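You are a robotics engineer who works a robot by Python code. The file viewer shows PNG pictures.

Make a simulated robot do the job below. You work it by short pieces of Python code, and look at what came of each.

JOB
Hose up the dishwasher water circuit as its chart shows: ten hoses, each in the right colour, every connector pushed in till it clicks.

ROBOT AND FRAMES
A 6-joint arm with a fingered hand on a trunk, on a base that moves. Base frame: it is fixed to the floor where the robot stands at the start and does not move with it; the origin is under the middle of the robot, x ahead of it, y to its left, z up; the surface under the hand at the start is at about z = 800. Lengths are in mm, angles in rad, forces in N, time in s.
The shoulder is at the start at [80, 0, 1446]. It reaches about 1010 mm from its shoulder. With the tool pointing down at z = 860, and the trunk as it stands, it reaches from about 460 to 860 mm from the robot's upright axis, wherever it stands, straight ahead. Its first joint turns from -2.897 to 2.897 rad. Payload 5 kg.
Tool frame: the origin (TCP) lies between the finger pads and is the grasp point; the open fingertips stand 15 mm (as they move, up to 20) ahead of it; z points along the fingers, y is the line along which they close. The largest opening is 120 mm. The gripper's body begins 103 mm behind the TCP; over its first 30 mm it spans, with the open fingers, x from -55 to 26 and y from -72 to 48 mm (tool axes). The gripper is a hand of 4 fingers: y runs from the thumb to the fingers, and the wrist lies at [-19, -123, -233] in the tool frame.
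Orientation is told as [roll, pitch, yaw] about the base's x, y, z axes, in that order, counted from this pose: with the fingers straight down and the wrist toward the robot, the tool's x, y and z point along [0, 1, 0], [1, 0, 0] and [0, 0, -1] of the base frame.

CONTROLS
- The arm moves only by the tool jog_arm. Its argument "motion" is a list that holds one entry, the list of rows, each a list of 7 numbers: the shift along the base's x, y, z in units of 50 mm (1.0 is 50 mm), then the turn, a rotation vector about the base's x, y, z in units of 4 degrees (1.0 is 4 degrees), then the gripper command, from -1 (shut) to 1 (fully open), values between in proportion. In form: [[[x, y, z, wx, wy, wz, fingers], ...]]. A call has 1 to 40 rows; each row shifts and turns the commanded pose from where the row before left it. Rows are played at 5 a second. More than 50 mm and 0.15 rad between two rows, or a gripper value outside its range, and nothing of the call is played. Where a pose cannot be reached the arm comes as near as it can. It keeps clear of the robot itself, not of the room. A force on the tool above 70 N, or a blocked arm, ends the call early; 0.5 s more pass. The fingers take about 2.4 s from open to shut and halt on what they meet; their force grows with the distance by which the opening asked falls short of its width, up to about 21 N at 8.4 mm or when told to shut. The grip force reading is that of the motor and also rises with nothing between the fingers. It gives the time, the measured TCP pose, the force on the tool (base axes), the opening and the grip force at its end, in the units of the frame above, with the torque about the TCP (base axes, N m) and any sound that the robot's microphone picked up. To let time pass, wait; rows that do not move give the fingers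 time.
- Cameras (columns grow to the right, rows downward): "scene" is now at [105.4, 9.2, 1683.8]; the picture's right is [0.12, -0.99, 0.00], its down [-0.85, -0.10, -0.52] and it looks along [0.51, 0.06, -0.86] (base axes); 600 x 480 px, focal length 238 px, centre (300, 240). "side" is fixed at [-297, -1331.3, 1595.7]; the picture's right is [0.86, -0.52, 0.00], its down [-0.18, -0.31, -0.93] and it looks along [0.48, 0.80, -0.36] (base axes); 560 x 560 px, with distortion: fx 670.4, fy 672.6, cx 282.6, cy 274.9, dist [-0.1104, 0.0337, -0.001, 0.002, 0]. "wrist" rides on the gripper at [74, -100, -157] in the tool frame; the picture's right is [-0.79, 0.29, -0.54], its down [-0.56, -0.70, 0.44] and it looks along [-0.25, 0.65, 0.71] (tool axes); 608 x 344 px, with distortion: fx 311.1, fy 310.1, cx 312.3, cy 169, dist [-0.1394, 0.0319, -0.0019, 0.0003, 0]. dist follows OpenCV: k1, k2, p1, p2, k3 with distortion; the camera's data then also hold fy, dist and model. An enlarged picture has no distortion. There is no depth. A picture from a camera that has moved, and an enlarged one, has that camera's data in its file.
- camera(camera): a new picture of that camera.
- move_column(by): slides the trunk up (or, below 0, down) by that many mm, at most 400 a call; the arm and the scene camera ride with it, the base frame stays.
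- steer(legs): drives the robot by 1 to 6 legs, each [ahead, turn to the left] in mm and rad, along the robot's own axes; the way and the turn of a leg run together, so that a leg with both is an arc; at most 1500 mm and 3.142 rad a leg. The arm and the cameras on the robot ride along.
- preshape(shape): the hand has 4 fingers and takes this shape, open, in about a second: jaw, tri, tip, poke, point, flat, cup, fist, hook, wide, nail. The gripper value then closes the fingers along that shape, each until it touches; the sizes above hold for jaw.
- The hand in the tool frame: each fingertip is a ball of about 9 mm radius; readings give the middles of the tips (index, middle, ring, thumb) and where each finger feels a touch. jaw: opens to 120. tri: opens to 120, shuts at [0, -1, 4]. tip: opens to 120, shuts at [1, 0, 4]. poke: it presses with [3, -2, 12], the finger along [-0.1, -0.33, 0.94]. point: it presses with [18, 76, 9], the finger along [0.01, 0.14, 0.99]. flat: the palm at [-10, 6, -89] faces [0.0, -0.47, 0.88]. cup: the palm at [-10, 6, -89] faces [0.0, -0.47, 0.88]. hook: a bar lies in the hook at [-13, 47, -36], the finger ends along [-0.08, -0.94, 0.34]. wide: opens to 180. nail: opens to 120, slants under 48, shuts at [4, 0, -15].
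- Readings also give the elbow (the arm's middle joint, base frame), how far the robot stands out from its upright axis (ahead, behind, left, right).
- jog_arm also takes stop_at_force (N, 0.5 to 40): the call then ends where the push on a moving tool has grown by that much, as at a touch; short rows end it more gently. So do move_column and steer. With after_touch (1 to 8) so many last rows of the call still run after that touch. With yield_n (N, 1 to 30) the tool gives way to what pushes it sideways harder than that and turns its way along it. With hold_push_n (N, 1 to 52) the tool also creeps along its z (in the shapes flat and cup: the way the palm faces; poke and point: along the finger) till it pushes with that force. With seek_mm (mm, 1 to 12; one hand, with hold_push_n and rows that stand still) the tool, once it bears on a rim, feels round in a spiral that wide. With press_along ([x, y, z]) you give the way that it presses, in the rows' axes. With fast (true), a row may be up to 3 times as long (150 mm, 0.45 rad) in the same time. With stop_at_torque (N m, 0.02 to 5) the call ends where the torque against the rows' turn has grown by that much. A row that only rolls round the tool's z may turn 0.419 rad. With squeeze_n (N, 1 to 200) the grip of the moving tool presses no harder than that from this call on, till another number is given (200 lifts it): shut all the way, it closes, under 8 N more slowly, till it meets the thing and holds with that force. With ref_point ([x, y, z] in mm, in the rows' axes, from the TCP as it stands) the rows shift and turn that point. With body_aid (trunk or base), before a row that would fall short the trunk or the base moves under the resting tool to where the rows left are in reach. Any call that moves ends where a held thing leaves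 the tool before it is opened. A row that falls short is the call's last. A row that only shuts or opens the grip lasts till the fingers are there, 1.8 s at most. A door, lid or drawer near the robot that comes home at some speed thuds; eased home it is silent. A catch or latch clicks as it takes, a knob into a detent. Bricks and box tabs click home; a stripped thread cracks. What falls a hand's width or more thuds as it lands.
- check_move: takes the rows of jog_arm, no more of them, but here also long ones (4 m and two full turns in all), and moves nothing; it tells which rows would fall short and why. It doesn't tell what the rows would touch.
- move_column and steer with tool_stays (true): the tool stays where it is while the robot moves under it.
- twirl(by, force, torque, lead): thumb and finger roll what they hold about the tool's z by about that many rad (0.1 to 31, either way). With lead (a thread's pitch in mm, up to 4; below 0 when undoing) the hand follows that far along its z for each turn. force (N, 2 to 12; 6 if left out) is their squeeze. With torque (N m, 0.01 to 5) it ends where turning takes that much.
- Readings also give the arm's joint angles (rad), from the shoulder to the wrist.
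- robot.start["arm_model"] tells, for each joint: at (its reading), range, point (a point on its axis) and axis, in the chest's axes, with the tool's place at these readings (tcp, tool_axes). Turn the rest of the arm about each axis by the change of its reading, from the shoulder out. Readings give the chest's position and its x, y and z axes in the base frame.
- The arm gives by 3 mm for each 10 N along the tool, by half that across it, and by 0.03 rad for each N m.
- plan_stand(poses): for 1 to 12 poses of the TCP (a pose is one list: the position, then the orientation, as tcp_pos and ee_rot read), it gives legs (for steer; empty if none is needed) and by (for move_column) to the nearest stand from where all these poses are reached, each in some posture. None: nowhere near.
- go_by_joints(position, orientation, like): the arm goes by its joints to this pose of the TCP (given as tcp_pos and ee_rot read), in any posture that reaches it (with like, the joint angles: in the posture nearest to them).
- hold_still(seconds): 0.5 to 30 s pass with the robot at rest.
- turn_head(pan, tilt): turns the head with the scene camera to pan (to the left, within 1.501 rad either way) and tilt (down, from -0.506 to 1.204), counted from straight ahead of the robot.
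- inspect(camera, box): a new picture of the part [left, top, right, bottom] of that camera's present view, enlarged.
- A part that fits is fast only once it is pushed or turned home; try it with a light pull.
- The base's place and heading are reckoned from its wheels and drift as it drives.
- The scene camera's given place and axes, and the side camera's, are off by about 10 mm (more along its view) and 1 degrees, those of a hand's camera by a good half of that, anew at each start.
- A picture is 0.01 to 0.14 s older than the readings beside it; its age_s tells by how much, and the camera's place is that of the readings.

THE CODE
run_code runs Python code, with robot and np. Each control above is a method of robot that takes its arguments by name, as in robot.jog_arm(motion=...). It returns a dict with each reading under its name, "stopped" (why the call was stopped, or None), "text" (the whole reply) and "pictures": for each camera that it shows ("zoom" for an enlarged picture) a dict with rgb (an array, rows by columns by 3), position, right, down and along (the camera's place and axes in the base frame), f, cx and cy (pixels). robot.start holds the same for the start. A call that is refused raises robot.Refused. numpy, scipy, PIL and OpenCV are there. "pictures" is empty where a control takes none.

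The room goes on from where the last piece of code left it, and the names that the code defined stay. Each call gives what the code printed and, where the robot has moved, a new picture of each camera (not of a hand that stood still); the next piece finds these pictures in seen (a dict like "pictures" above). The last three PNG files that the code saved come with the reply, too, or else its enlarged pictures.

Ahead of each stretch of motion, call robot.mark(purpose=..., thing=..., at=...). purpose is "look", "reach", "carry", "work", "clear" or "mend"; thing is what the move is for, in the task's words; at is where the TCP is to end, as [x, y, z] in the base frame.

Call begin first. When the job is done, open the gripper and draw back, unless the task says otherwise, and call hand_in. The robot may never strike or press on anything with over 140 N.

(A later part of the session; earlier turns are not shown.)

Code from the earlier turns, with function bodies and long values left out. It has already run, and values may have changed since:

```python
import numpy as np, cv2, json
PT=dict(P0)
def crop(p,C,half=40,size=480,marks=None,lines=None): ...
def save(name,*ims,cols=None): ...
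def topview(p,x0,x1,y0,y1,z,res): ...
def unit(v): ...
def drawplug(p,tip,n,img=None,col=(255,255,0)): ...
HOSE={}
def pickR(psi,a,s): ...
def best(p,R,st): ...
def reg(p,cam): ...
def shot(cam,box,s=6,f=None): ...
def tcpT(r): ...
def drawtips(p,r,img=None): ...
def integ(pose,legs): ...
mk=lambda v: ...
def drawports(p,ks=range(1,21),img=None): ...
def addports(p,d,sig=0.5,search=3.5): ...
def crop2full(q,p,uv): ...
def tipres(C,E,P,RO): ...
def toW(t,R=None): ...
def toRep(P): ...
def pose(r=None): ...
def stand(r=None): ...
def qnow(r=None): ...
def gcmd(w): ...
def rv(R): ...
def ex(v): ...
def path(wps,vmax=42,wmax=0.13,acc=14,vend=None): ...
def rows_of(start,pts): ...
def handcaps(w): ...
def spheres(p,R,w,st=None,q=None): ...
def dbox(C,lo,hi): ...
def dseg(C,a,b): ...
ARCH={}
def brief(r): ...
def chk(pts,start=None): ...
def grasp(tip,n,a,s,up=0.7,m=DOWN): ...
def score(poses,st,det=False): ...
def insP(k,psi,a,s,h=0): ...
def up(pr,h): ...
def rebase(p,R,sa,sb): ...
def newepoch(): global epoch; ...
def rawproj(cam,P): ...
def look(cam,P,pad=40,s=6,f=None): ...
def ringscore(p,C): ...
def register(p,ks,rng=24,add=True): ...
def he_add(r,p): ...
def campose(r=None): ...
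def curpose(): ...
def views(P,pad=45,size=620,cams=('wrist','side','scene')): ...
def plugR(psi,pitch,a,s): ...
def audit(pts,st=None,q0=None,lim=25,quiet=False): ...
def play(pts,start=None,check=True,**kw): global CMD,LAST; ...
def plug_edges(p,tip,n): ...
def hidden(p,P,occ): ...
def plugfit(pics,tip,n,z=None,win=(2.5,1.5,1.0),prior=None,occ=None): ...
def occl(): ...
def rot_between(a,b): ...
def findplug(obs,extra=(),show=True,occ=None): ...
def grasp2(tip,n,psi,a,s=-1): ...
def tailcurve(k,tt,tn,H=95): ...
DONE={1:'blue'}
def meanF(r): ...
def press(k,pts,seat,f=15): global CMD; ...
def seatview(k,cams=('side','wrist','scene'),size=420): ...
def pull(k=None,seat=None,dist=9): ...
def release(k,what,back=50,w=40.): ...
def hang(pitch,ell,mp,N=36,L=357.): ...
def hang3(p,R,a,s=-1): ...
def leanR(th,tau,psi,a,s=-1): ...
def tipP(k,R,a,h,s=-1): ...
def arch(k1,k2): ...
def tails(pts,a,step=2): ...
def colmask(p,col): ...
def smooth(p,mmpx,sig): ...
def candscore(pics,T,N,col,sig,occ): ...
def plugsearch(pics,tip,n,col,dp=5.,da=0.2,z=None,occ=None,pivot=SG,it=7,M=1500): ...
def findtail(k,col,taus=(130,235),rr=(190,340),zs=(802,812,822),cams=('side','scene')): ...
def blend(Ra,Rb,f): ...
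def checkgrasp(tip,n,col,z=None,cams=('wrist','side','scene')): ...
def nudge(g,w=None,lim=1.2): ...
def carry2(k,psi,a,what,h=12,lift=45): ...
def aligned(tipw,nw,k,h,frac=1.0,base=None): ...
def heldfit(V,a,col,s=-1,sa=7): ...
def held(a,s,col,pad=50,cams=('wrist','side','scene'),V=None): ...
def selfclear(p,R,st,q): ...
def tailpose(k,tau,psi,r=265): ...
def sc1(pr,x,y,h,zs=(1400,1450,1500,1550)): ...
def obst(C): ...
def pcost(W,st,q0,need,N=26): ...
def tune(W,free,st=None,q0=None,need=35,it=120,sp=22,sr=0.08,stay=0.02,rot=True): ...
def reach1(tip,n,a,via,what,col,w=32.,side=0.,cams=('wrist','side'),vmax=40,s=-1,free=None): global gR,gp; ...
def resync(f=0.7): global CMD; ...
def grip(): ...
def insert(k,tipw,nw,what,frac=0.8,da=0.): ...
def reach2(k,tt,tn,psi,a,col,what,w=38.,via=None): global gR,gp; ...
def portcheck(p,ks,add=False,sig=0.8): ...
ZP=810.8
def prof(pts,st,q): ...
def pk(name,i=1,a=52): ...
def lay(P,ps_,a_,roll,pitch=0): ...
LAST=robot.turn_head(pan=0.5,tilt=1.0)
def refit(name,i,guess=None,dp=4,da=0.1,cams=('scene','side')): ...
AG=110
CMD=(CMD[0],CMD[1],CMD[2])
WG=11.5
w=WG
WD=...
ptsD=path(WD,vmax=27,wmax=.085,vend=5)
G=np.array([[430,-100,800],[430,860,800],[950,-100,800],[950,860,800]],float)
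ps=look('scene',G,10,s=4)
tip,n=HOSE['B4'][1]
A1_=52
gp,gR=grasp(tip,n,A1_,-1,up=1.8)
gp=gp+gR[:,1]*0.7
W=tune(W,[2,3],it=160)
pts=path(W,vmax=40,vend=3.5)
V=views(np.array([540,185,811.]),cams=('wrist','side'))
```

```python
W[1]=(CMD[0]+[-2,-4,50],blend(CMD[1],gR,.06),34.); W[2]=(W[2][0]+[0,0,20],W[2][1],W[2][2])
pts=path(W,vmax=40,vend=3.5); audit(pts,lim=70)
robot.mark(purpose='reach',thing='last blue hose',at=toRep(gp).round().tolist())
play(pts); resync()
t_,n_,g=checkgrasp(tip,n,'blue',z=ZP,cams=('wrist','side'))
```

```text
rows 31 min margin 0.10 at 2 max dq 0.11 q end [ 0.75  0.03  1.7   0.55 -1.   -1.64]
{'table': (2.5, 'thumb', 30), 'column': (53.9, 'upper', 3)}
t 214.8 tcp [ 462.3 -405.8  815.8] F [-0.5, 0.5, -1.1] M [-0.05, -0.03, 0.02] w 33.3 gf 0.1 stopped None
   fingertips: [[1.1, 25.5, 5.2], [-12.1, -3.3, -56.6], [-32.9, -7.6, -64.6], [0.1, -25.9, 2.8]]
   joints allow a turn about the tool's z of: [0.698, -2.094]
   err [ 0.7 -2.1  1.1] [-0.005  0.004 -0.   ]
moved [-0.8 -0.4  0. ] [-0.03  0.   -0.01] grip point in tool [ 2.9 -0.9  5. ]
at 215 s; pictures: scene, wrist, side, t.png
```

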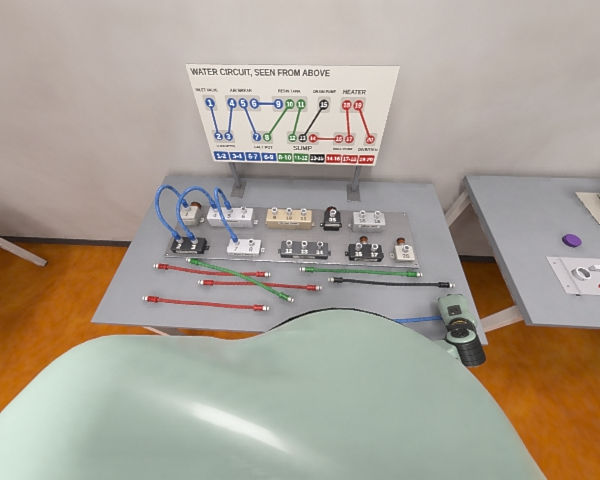

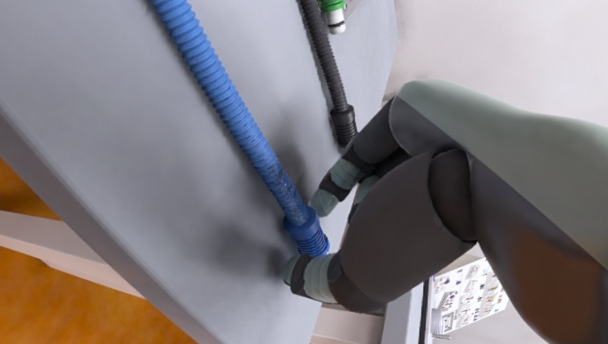

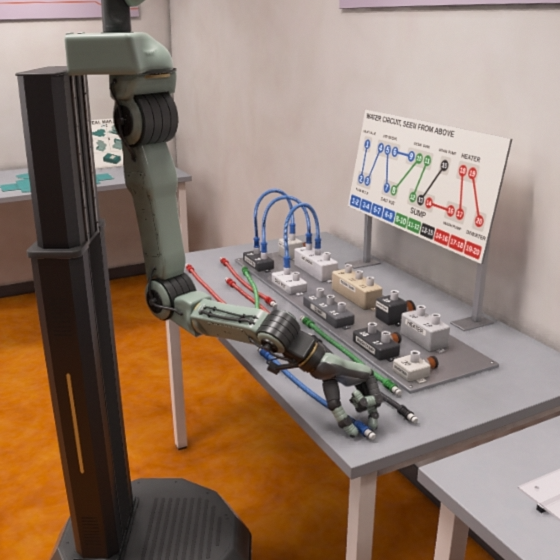

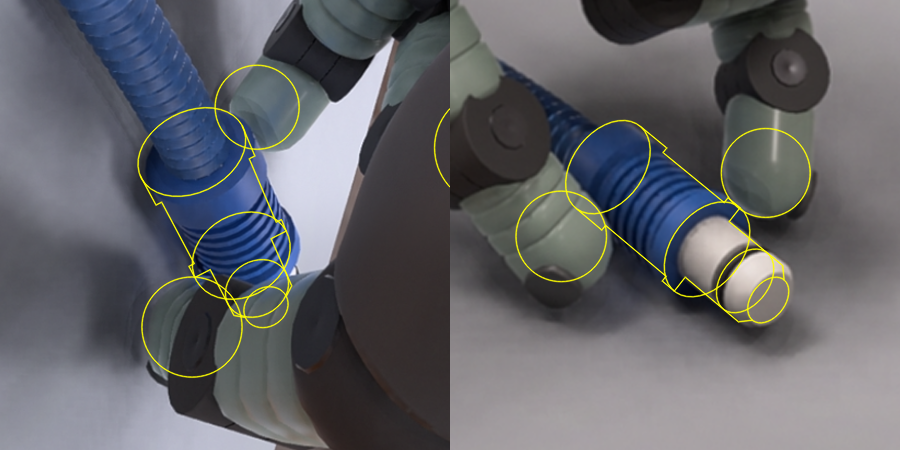

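```python
t_,n_,g=checkgrasp(tip,n,'blue',z=ZP,cams=('wrist',)); a1=cv2.imread('t.png')[...,::-1].copy()
t_s,n_s,g_s=checkgrasp(tip,n,'blue',z=ZP,cams=('side',)); a2=cv2.imread('t.png')[...,::-1].copy()
save('t.png',a1,a2); print(pose()[0],campose(LAST)[0],CMD[0])
```

```text
moved [ 3.4 -2.4  0. ] [ 0.02  0.   -0.01] grip point in tool [1.4 1.3 6.2]
moved [-0.2 -0.3  0. ] [ 0.   -0.   -0.01] grip point in tool [ 3.  -1.6  4.9]
[ 462.32590211 -405.78093425  815.8       ] [ 462.64793213 -406.6487011   817.25326374] [ 462.27487754 -405.59001479  816.19792419]
at 215 s; pictures: t.png
```

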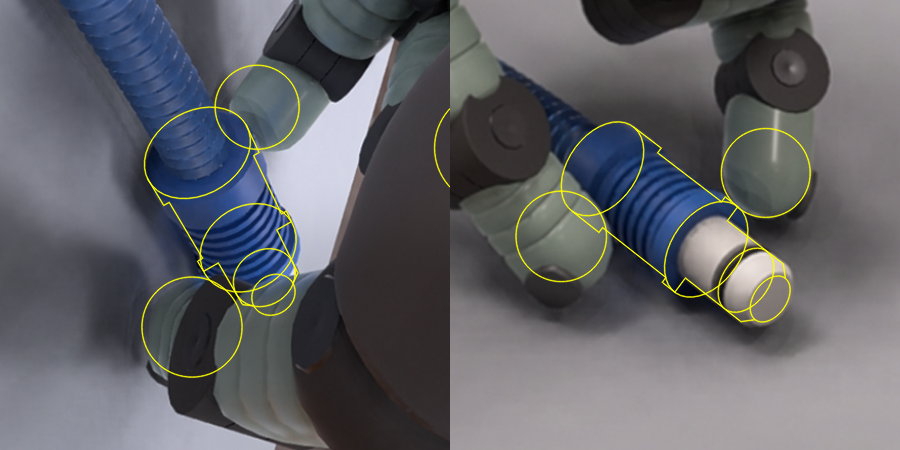

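```python
WG=11.5
play([(CMD[0]+[0,0.5,-1.2],CMD[1],WG)],check=False); ft=np.array(LAST['fingertips']); print('shear',(ft[0]-ft[3]).round(1))
```

```text
t 215.5 tcp [ 462.5 -403.5  816.3] F [0.8, 0.0, 1.1] M [0.0, -0.04, 0.03] w 17.7 gf 5.9 stopped None
   fingertips: [[2.2, 17.7, 4.8], [-12.1, -3.3, -56.6], [-32.9, -7.6, -64.6], [-0.6, -19.0, 4.7]]
   touch: [[3.8, 18.1, 14.4], -, -, [1.1, -10.2, 3.6]]
   joints allow a turn about the tool's z of: [0.698, -2.094]
   err [0.4 0.8 1.4] [-0.001  0.001  0.001]
shear [ 2.8 36.7  0.1]
at 215 s; pictures: scene, wrist, side
```

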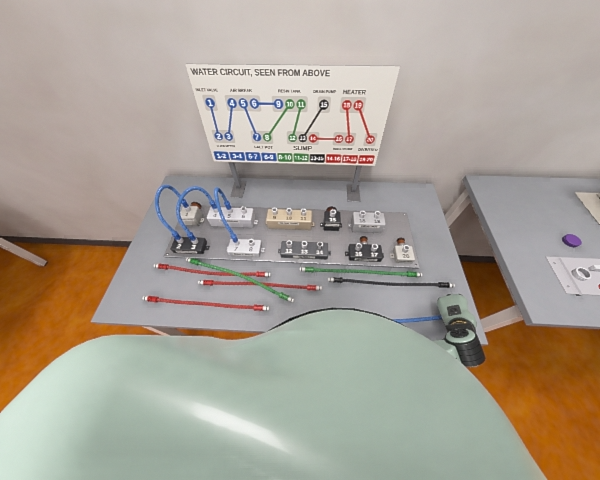

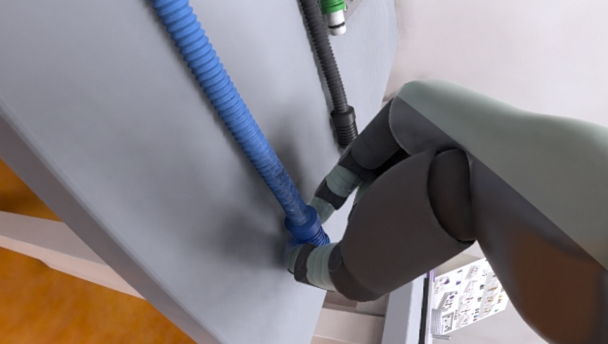

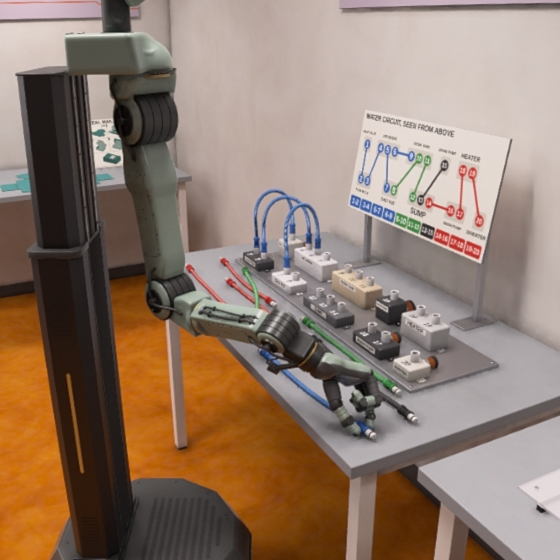

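```python
WG=8.4; a=A1_
def carry1(k,wps,tau,psi,a=52,aend=59,w=None,tunefree=None):
    w=w or WG; hR=leanR(84,tau,psi,aend); hp=tipP(k,hR,aend,14)
    W=[CMD]+[(np.array(p,float),leanR(pt,t,ps_,a+(aend-a)*min(1,pt/75)),w) for p,pt,t,ps_ in wps]+[(hp,hR,w)]
    pts=path(W,vmax=26,wmax=.09,vend=4); audit(pts,lim=50); tails(pts,aend,3); return pts
pts=carry1(6,[((468,-388,858),20,91,270),((540,-285,935),53,104,268),((655,-135,978),69,142,262),((712,50,992),73,186,262),((790,235,995),76,208,268),((868,333,975),81,209,272)],209,272)
chk(pts)
```

```text
rows 45 min margin 0.14 at 12 max dq 0.11 q end [-0.58  0.44  1.19  1.1  -0.89 -0.03]
{'table': (5.3, 'thumb', 0), 'ports': (39.7, 'thumb', 44), '5-7': (45.8, 'index', 44)}
0 [ 462. -405.  818.] tail [ 461. -228.  461.] board 181
3 [ 466. -395.  846.] tail [ 464. -194.  514.] board 180
6 [ 477. -373.  877.] tail [ 469. -151.  574.] board 179
9 [ 505. -333.  908.] tail [480. -95. 637.] blk20 170
12 [ 545. -279.  938.] tail [484. -35. 697.] blk20 156
15 [ 593. -222.  959.] tail [479.   8. 740.] blk16 147
18 [ 640. -162.  974.] tail [463.  28. 769.] ports 134
21 [671. -93. 983.] tail [443.  33. 787.] ports 133
24 [692. -18. 989.] tail [435.  23. 798.] ports 145
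27 [714.  56. 992.] tail [455.  31. 803.] ports 135
30 [741. 128. 994.] tail [490.  59. 808.] ports 137
33 [771. 200. 995.] tail [534.  94. 811.] blk12 133
36 [810. 267. 993.] tail [581. 142. 814.] blk12 94
39 [857. 324. 980.] tail [626. 200. 808.] blk12 55
42 [889. 345. 955.] tail [658. 220. 791.] board 28
44 [896. 348. 946.] tail [665. 223. 784.] board 19
every row is in reach
fingertips at the last pose, as now bent (base frame): [[870.0, 327.0, 981.0], [846.0, 266.0, 992.0], [845.0, 248.0, 977.0], [833.0, 325.0, 974.0]]
at 215 s; pictures: scene, wrist, side
```

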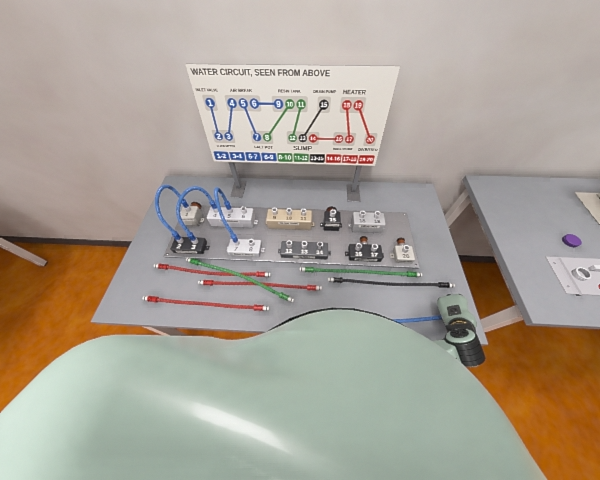

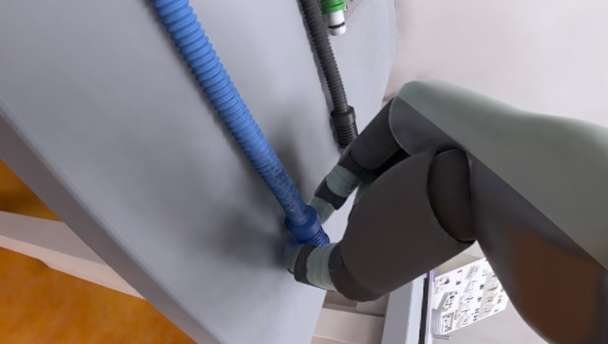

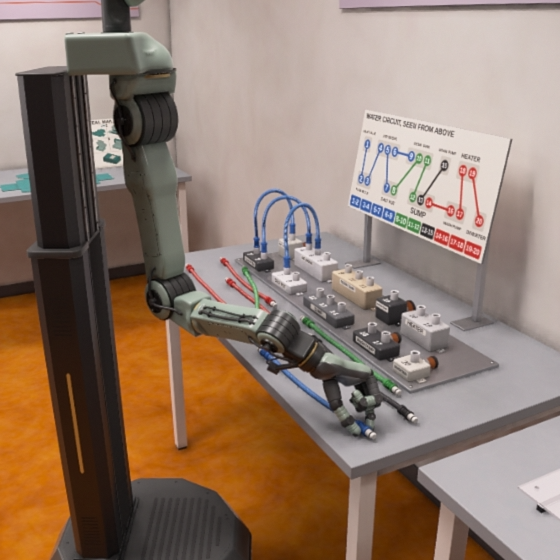

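```python
pts=carry1(6,[((468,-388,858),20,91,270),((545,-285,940),53,104,266),((668,-135,995),69,143,258),((728,50,1022),73,186,260),((797,230,1026),76,208,268),((872,332,1000),81,209,272)],209,272)
print([ (x[0],x[2][4]) for x in prof(pts,stand(),qnow())[::4]])
robot.mark(purpose='carry',thing='blue hose connector to port 6',at=toRep(pts[-1][0]).round().tolist())
play(pts+[pts[-1]]); resync()
t2_,n2_,V,ims=held(59,-1,'blue'); save('t.png',*ims)
```

```text
rows 46 min margin 0.17 at 12 max dq 0.11 q end [-0.58  0.44  1.19  1.1  -0.89 -0.03]
{'table': (5.2, 'thumb', 0), 'ports': (39.7, 'thumb', 45), '5-7': (45.8, 'index', 45)}
0 [ 462. -405.  818.] tail [ 461. -228.  461.] board 181
3 [ 466. -395.  845.] tail [ 463. -194.  514.] board 180
6 [ 477. -373.  877.] tail [ 470. -151.  575.] board 178
9 [ 507. -333.  910.] tail [484. -95. 638.] board 167
12 [ 548. -281.  942.] tail [490. -37. 701.] blk20 156
15 [ 598. -227.  967.] tail [487.   5. 747.] blk20 151
18 [ 647. -170.  986.] tail [474.  24. 781.] ports 142
21 [ 682. -103. 1002.] tail [459.  32. 805.] ports 147
24 [ 704.  -30. 1014.] tail [450.  25. 823.] ports 170
27 [ 726.   44. 1022.] tail [467.  27. 832.] ports 164
30 [ 751.  117. 1024.] tail [500.  50. 837.] ports 167
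33 [ 778.  190. 1026.] tail [541.  84. 842.] blk12 137
36 [ 814.  258. 1024.] tail [585. 134. 845.] board 101
39 [ 859.  319. 1008.] tail [628. 196. 837.] board 62
42 [889. 345. 968.] tail [658. 220. 804.] board 27
45 [896. 348. 946.] tail [665. 223. 784.] board 19
[(np.float64(0.87), -1.04), (np.float64(0.55), -1.46), (np.float64(0.27), -1.73), (np.float64(0.17), -1.84), (np.float64(0.26), -1.75), (np.float64(0.41), -1.6), (np.float64(0.54), -1.46), (np.float64(0.69), -1.31), (np.float64(0.76), -1.19), (np.float64(0.87), -1.07), (np.float64(1.04), -0.97), (np.float64(0.85), -0.9)]
t 226.2 tcp [895.3 349.1 945.1] F [-0.3, 0.0, -0.4] M [0.01, -0.03, 0.03] w 15.7 gf 8.0 stopped None
   fingertips: [[3.2, 15.8, 5.3], [-11.0, -2.7, -70.1], [-32.1, -4.8, -77.4], [2.1, -17.8, 3.0]]
   touch: [[0.8, 8.7, 5.1], -, -, [1.3, -10.2, 3.2]]
   joints allow a turn about the tool's z of: [2.094, -0.698]
   err [-0.5  0.5 -0.2] [ 0.004  0.005 -0.005]
cands [(np.float64(32.9), [0.0, 0.0, 0.0]), (np.float64(32.7), [0.1, 0.1, -0.0]), (np.float64(15.7), [-1.6, -11.0, -1.2]), (np.float64(1.9), [-11.6, -14.6, 1.0])]
plug in tool [-26.2   4.8  28.3] [-0.769  0.084  0.634] a=50.5 grip pt [1.5 1.8 5.4] world [903.1 361.1 909.7] [ 0.164  0.203 -0.965]
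at 226 s; pictures: scene, wrist, side, t.png
```

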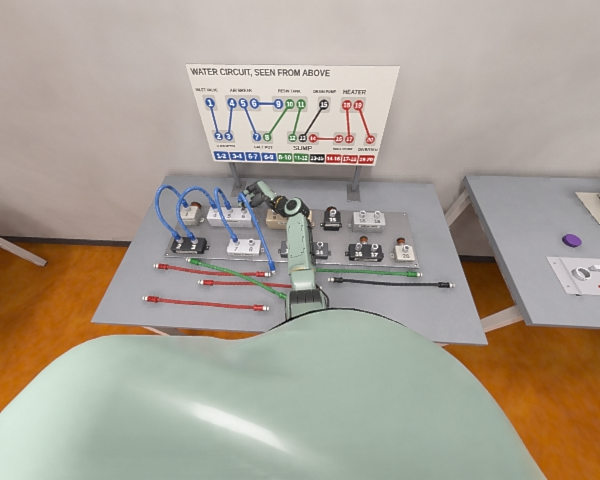

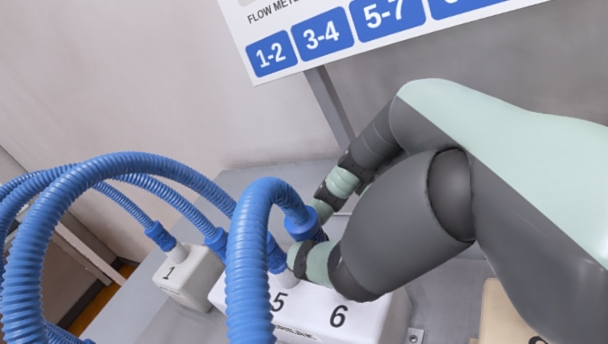

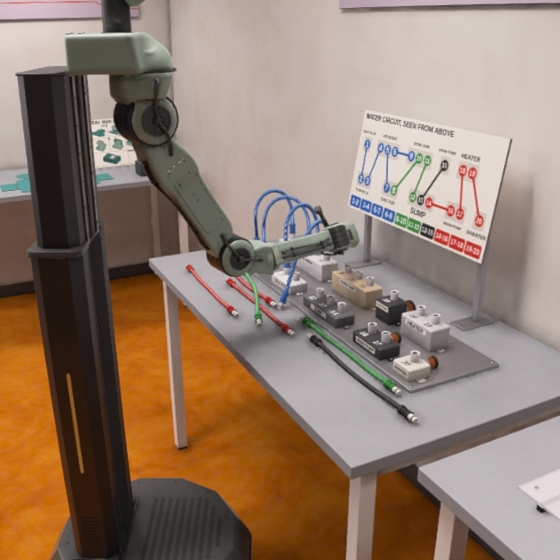

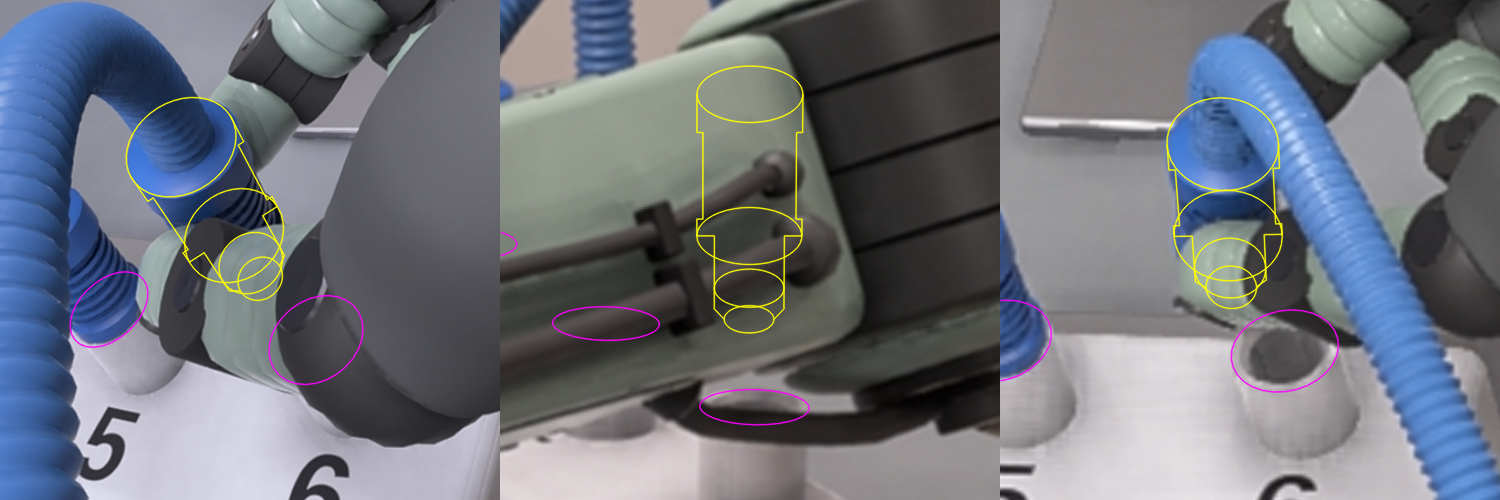

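```python
c=t2_-n2_*40
qs=[crop(V[0],c,28,750),crop(V[2],c,28,750)]
save('t.png',qs[0]['rgb'],qs[1]['rgb'],*[drawtips(q,LAST,drawplug(q,t2_,n2_)) for q in qs],cols=2)
```

```text
at 226 s; pictures: t.png
```

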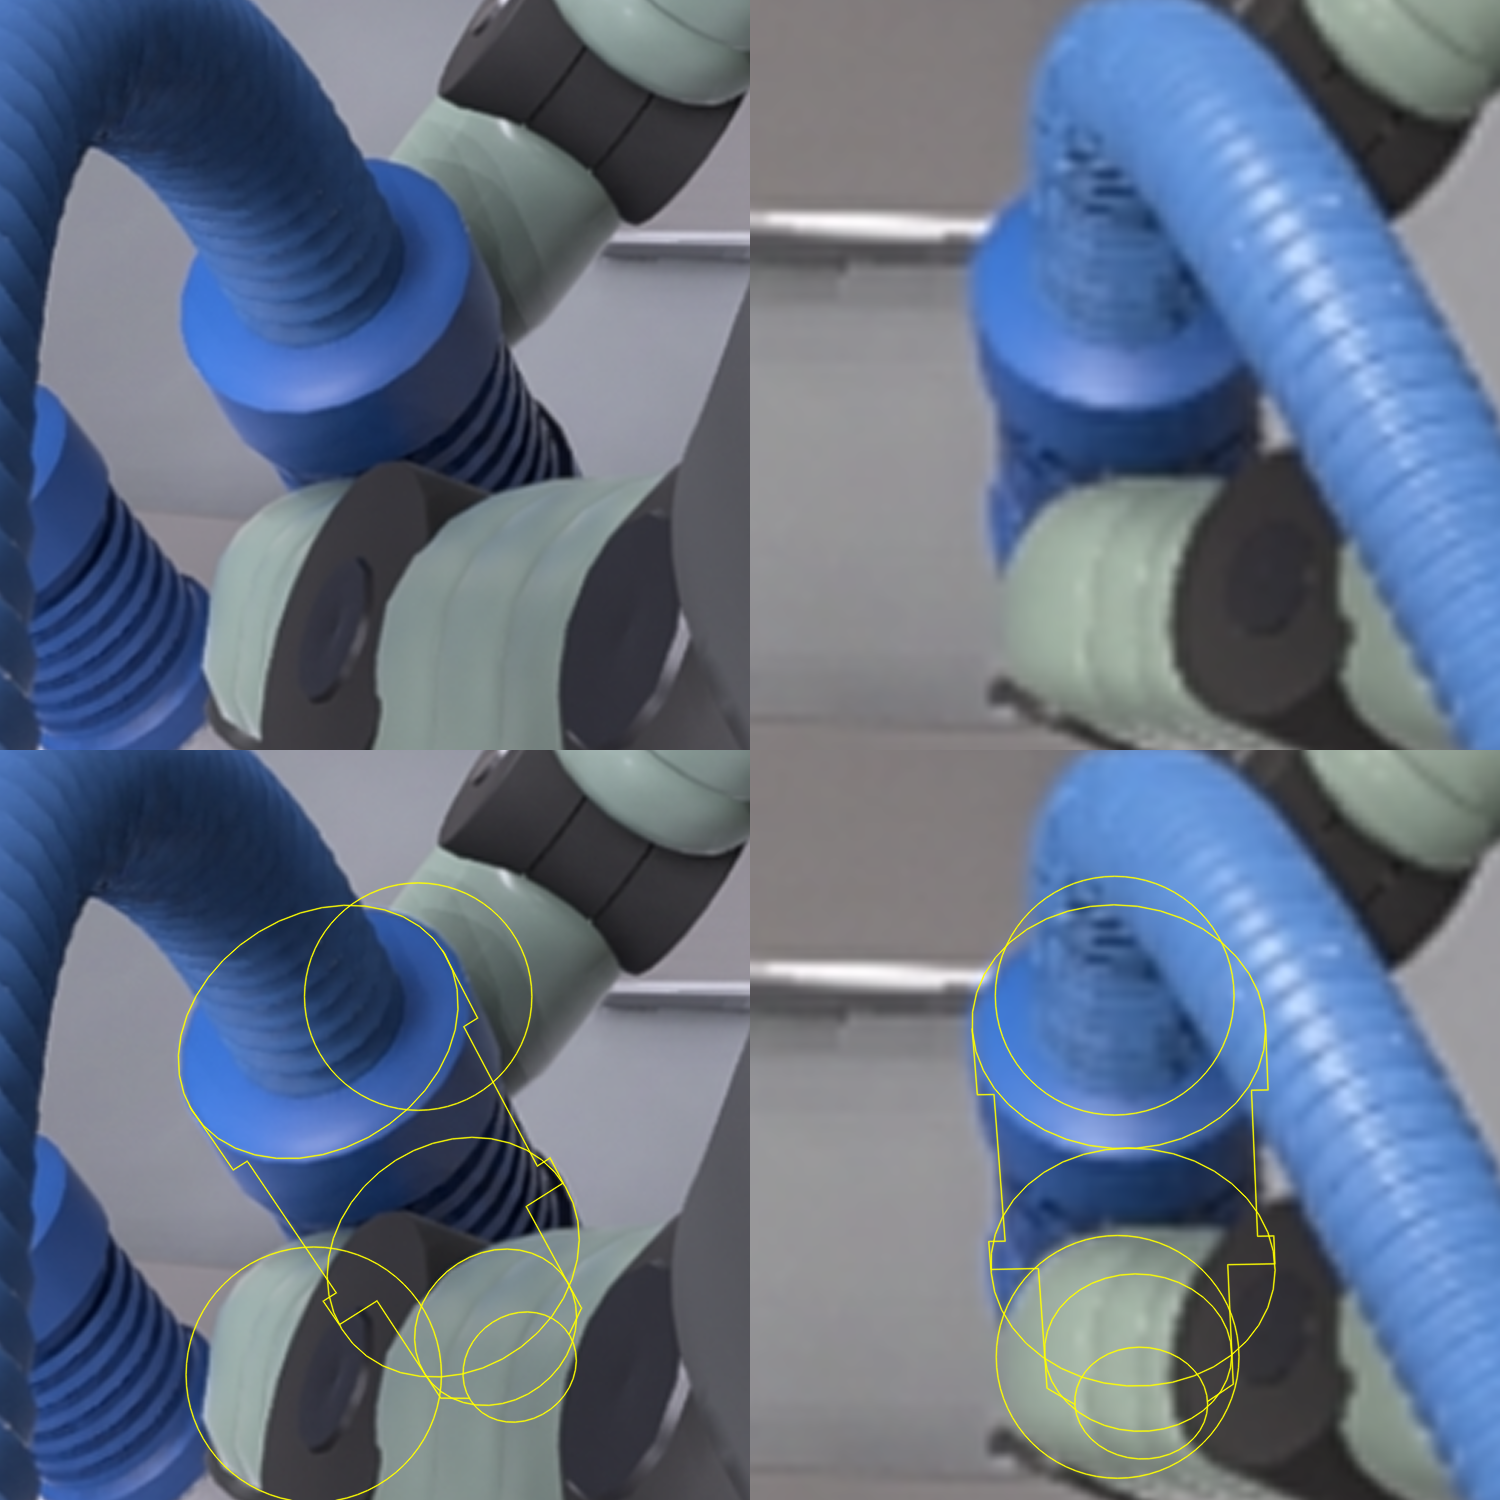

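```python
ok=insert(6,t2_+[-1.2,-0.2,1.0],n2_,'blue hose',frac=0.8); print(ok)
```

```text
rows 10 min margin 0.78 at 9 max dq 0.09 q end [-0.6   0.48  1.14  0.84 -0.96  0.13]
{'ports': (0.5, 'index', 9)}
t 228.6 tcp [897.6 346.4 922.7] F [0.2, -0.6, 3.3] M [0.03, -0.04, 0.0] w 17.1 gf 20.6 stopped None
   fingertips: [[2.9, 15.0, 4.7], [-10.4, -2.7, -69.2], [-32.1, -4.8, -77.4], [1.2, -18.0, 2.8]]
   touch: [[0.7, 8.9, 4.8], -, -, [0.9, -9.8, 2.6]]
   joints allow a turn about the tool's z of: [1.745, -0.873]
   err [ 0.7 -0.   0.7] [-0.001 -0.002 -0.001]
t 231.8 tcp [899.6 346.5 909.9] F [-1.0, 1.6, 3.5] M [-0.02, 0.03, -0.04] w 15.9 gf 21.2 stopped stopped in row 14: the force on the tool changed by as much as was asked; the commanded pose now lies on the row's line, as far along as the tool got
   fingertips: [[3.4, 15.1, 3.7], [-10.4, -2.7, -69.2], [-32.1, -4.8, -77.4], [1.9, -16.8, 3.2]]
   touch: [[3.0, 9.4, 4.5], -, -, [2.9, -9.6, 3.4]]
   joints allow a turn about the tool's z of: [1.745, -0.698]
   heard: snap
   stopped in row 14: the force on the tool changed by as much as was asked; the commanded pose now lies on the row's line, as far along as the tool got
t 233.7 tcp [899.3 348.2 910.9] F [-1.1, 1.0, -3.7] M [-0.01, 0.0, -0.02] w 15.6 gf 20.8 stopped stopped in row 7: the force on the tool changed by as much as was asked; the commanded pose now lies on the row's line, as far along as the tool got
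   fingertips: [[2.1, 15.1, 5.4], [-10.4, -2.7, -69.2], [-32.1, -4.8, -77.4], [0.1, -16.9, 2.9]]
   touch: [[1.3, 9.4, 5.2], -, -, [1.1, -10.3, 3.0]]
   joints allow a turn about the tool's z of: [1.745, -0.698]
   stopped in row 7: the force on the tool changed by as much as was asked; the commanded pose now lies on the row's line, as far along as the tool got
pull holds rise 1.7
True
at 234 s; pictures: scene, wrist, side
```

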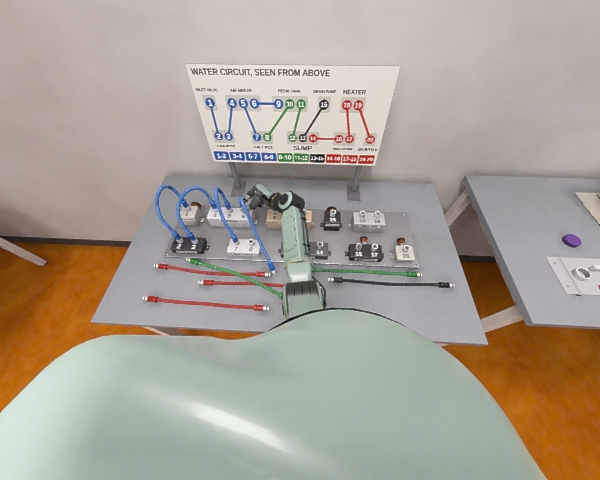

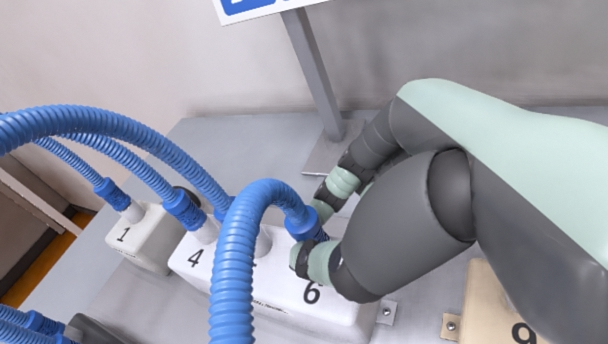

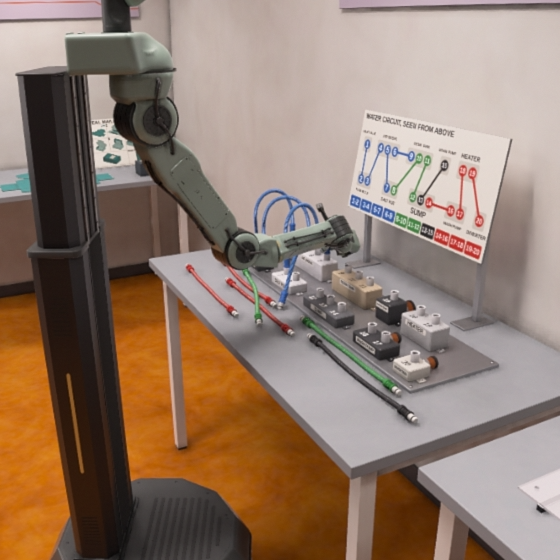

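```python
DONE[6]='blue'; release(6,'blue hose')
tt,tn,V,ims=findtail(6,'blue',taus=(190,230)); save('t.png',*ims)
st=stand()
for ps_ in (230,245,260,275): print(ps_,round(score([grasp2(tt,tn,ps_,49)],st),2),round(score([insP(9,ps_,49,-1)],st),2))
```

```text
t 235.4 tcp [900.1 348.9 912.6] F [0.8, 0.0, 0.2] M [0.01, -0.01, 0.03] w 41.5 gf 0.0 stopped None
   mean force: [-0.46, 0.35, -1.07]
   fingertips: [[-0.2, 29.0, 4.2], [-10.0, -3.8, -56.3], [-32.9, -8.2, -66.2], [-0.3, -29.7, 3.4]]
   joints allow a turn about the tool's z of: [1.745, -0.698]
   err [-0.2 -0.   1.2] [0.001 0.001 0.001]
scores [72, 51, 36] tip [642.4 223.9 803.6] az 209 pitch 55 tau 207 r 287
230 0.48 0.6
245 0.49 0.6
260 0.42 0.6
275 0.33 0.6
at 235 s; pictures: scene, wrist, side, t.png
```

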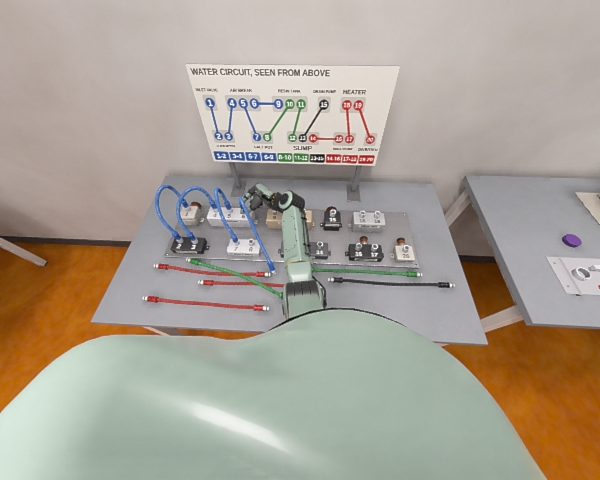

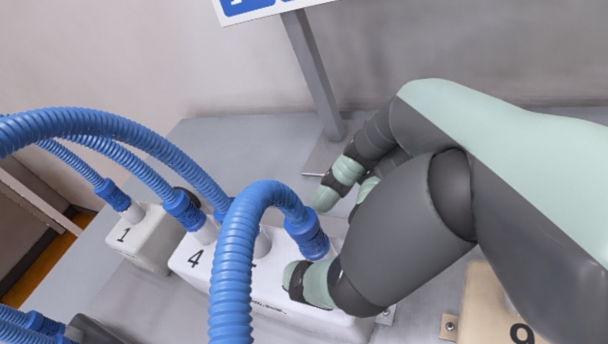

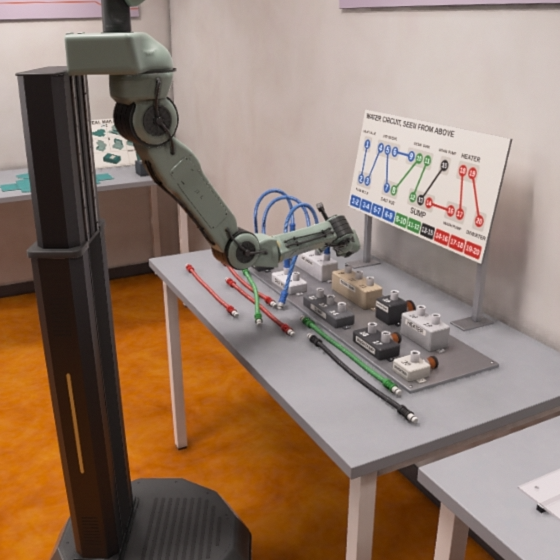

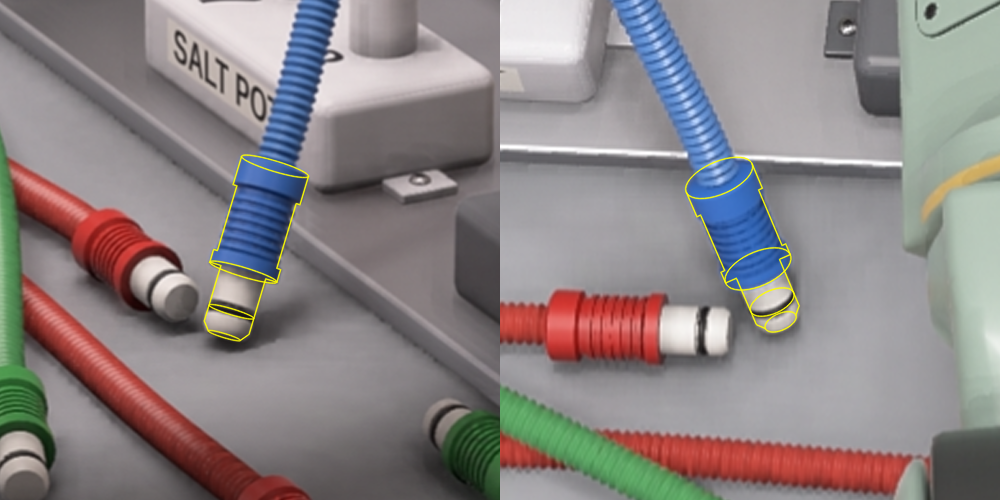

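```python
SG=37; A2_=49
for ps_ in (225,235,250,265,280):
    p_,R_=insP(9,ps_,A2_,-1); C,r,nm=spheres(p_,R_,18,st,best(p_,R_,st)[1]); o=obst(C); A=arch(6,9)[:-4]
    print(ps_,{k:(round(float((d-r).min())),nm[(d-r).argmin()]) for k,d in o.items() if (d-r).min()<50}, round((np.min([dseg(C,A[i],A[i+1]) for i in range(len(A)-1)],0)-r-7).min()))
    p_,R_=grasp2(tt,tn,ps_,A2_); C,r,nm=spheres(p_,R_,38,st,best(p_,R_,st)[1]); o=obst(C)
    print('   tail',{k:(round(float((d-r).min())),nm[(d-r).argmin()]) for k,d in o.items() if (d-r).min()<40})
```

```text
225 {'blk9': (29, 'thumb'), 'ports': (9, 'thumb')} 81
   tail {'table': (20, 'index'), 'board': (16, 'index'), 'blk12': (11, 'index'), 'ports': (38, 'index')}
235 {'blk9': (29, 'thumb'), 'ports': (9, 'thumb')} 82
   tail {'table': (18, 'index'), 'board': (13, 'index'), 'blk12': (4, 'index'), 'ports': (31, 'index')}
250 {'blk9': (29, 'thumb'), 'ports': (9, 'thumb')} 83
   tail {'table': (14, 'index'), 'board': (9, 'index'), 'blk12': (-2, 'index'), 'ports': (22, 'index')}
265 {'blk9': (29, 'thumb'), 'ports': (9, 'thumb')} 82
   tail {'table': (11, 'index'), 'board': (7, 'index'), 'blk12': (-10, 'curl'), 'ports': (7, 'curl')}
280 {'blk9': (29, 'thumb'), 'ports': (9, 'thumb')} 81
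   tail {'table': (10, 'index'), 'board': (6, 'index'), 'blk12': (-20, 'curl'), 'ports': (-7, 'palm')}
at 235 s; pictures: none, as the robot has not moved
```

```python
WG=11.5
t_,n_,g=reach2(6,tt,tn,220,A2_,'blue','blue hose',w=36.)
```

```text
tune 36 -> 12 [[-9.0, -24.0, -1.0]]
rows 19 min margin 0.31 at 12 max dq 0.16 q end [-1.   -0.05  1.97 -0.48 -1.58  1.39]
{'table': (21.4, 'index', 18), 'board': (18.5, 'index', 18), 'blk4': (34.8, 'index', 0), 'blk12': (14.5, 'index', 18), 'ports': (19.4, 'index', 0), 'cur': (12.3, 'thumb', 0)}
t 239.6 tcp [660.7 232.4 837.8] F [0.2, -0.4, -0.3] M [0.02, 0.05, 0.0] w 38.8 gf 0.0 stopped None
   fingertips: [[1.8, 28.3, 5.0], [-12.0, -5.2, -55.4], [-32.9, -8.2, -66.2], [0.0, -28.7, 3.1]]
   joints allow a turn about the tool's z of: [0.698, -3.142]
   err [ 1.1 -0.6 -0.1] [ 0.003 -0.005  0.002]
moved [-0.5 -0.   0.3] [-0.02  0.02  0.01] grip point in tool [ 0.2 -1.2  3.7]
at 240 s; pictures: scene, wrist, side, t.png
```

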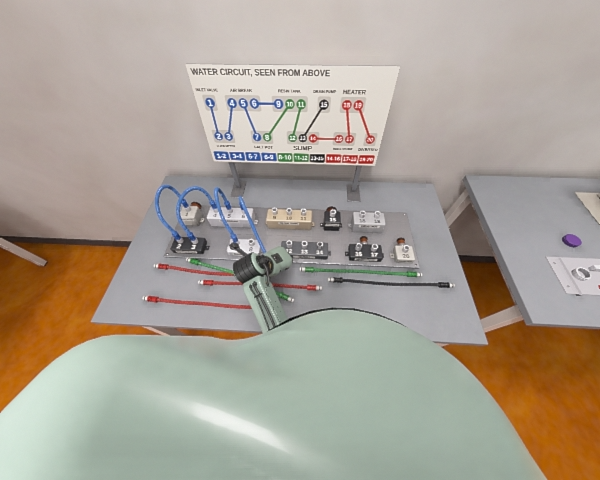

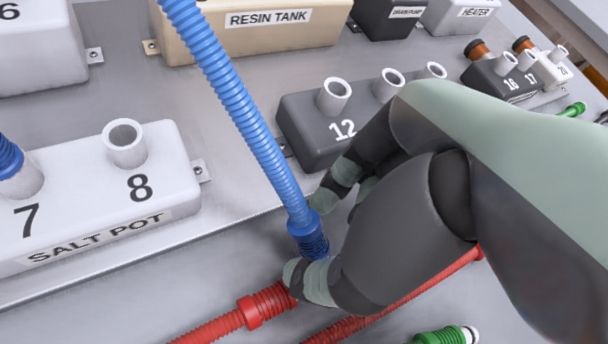

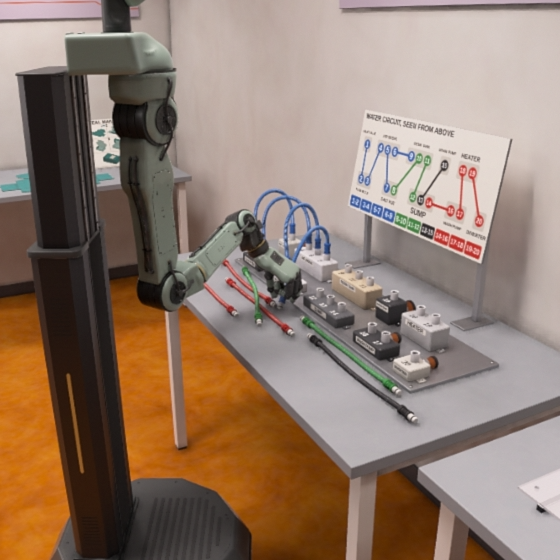

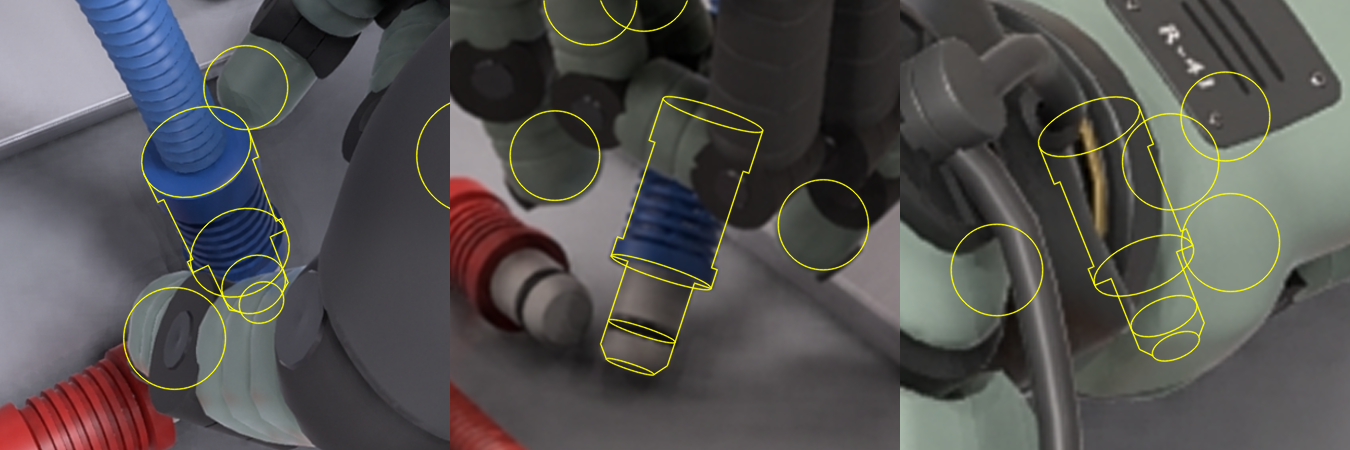

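```python
nudge(g,34.,lim=1.5); grip()
def plan2(k,psi,a,h=12,lift=45,side=(0,0)):
    ARCH.pop('cur',None); c=CMD[0]; R0=CMD[1]; hp,hR=insP(k,psi,a,-1,h=20+h)
    pts=path([CMD,(c+[0,0,lift]+(hp-c)*[.08,.08,0],blend(R0,hR,.2),WG),((c+hp)/2*[1,1,0]+[side[0],side[1],hp[2]+8],blend(R0,hR,.6),WG),(hp+unit((c-hp)*[1,1,0])*7+[0,0,7],hR,WG),(hp,hR,WG)],vmax=22,wmax=.09,vend=4); audit(pts,lim=30); return pts
pts=plan2(9,238,A2_,lift=60)
```

```text
t 241.1 tcp [660.6 232.3 837.9] F [-0.4, -0.3, -0.8] M [0.01, 0.01, -0.03] w 15.8 gf 13.9 stopped None
   mean force: [0.15, -0.14, -0.11]
   fingertips: [[2.4, 15.1, 4.8], [-11.1, -4.5, -63.3], [-32.6, -7.7, -72.0], [-0.2, -16.6, 2.4]]
   touch: [[2.6, 8.3, 4.5], -, -, [1.1, -10.1, 3.7]]
   joints allow a turn about the tool's z of: [0.698, -3.142]
   err [ 0.  -0.2  0.1] [ 0.001 -0.001  0.   ]
shear [ 2.6 31.7  2.4]
rows 17 min margin 0.43 at 4 max dq 0.09 q end [-0.58  0.22  1.69  0.19 -0.9   0.88]
{'board': (28.5, 'index', 0), 'blk12': (21.3, 'index', 0)}
at 241 s; pictures: scene, wrist, side
```

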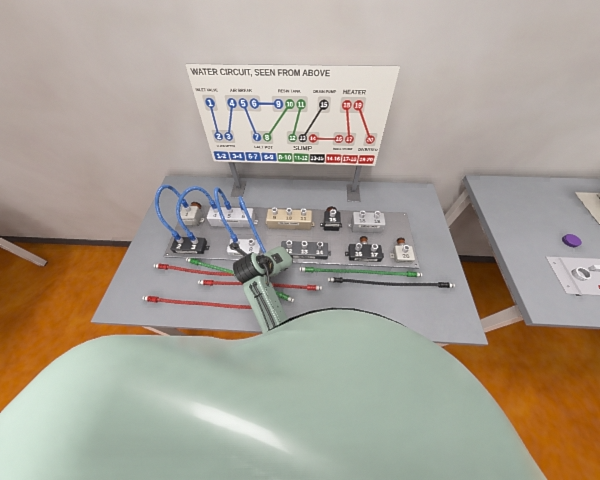

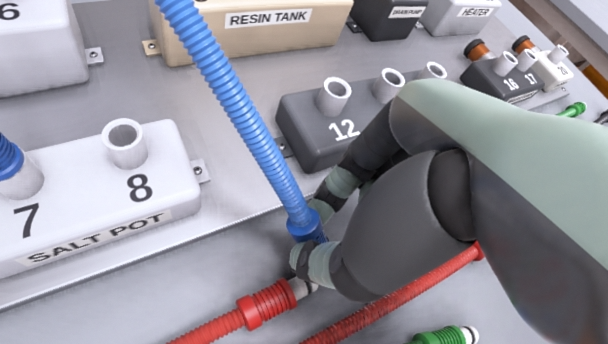

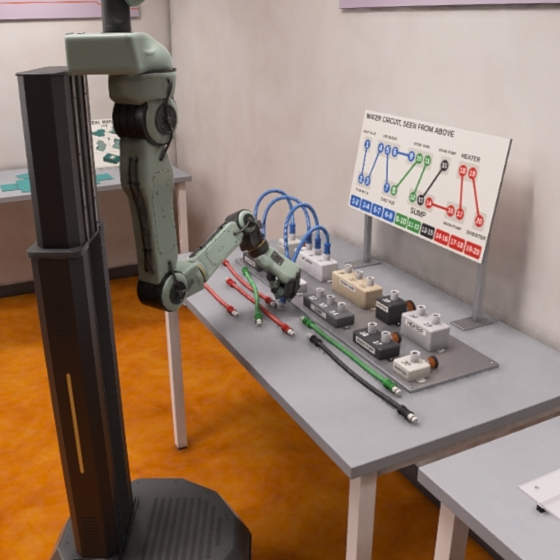

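```python
carry2(9,238,A2_,'blue hose',lift=60)
t2_,n2_,V,ims=held(A2_,-1,'blue'); save('t.png',*ims); print((t2_-PT[9]).round(1))
```

```text
rows 17 min margin 0.43 at 4 max dq 0.09 q end [-0.58  0.22  1.69  0.19 -0.9   0.88]
{'board': (28.5, 'index', 0), 'blk12': (21.3, 'index', 0)}
t 245.2 tcp [885.2 221.3 946.5] F [-0.9, 0.4, -0.7] M [-0.02, -0.01, -0.01] w 15.0 gf 4.5 stopped None
   fingertips: [[1.2, 16.4, 5.3], [-11.6, -3.5, -68.0], [-32.9, -5.5, -76.1], [1.7, -17.9, 2.8]]
   touch: [[3.7, 9.9, 6.3], -, -, [2.7, -10.3, 4.1]]
   joints allow a turn about the tool's z of: [2.443, -3.142]
   err [-2.7  0.5  1. ] [-0.005  0.001  0.001]
cands [(np.float64(30.2), [0.0, 0.0, 0.0]), (np.float64(29.4), [-0.1, 0.1, -0.2]), (np.float64(29.4), [-0.1, 0.1, -0.2]), (np.float64(29.3), [-0.1, 0.1, -0.1])]
plug in tool [-24.6  -0.2  32. ] [-0.706 -0.008  0.708] a=44.9 grip pt [1.5 0.1 5.8] world [889.1 228.  907. ] [ 0.029  0.06  -0.998]
[-0.2  4.6 13. ]
at 245 s; pictures: scene, wrist, side, t.png
```

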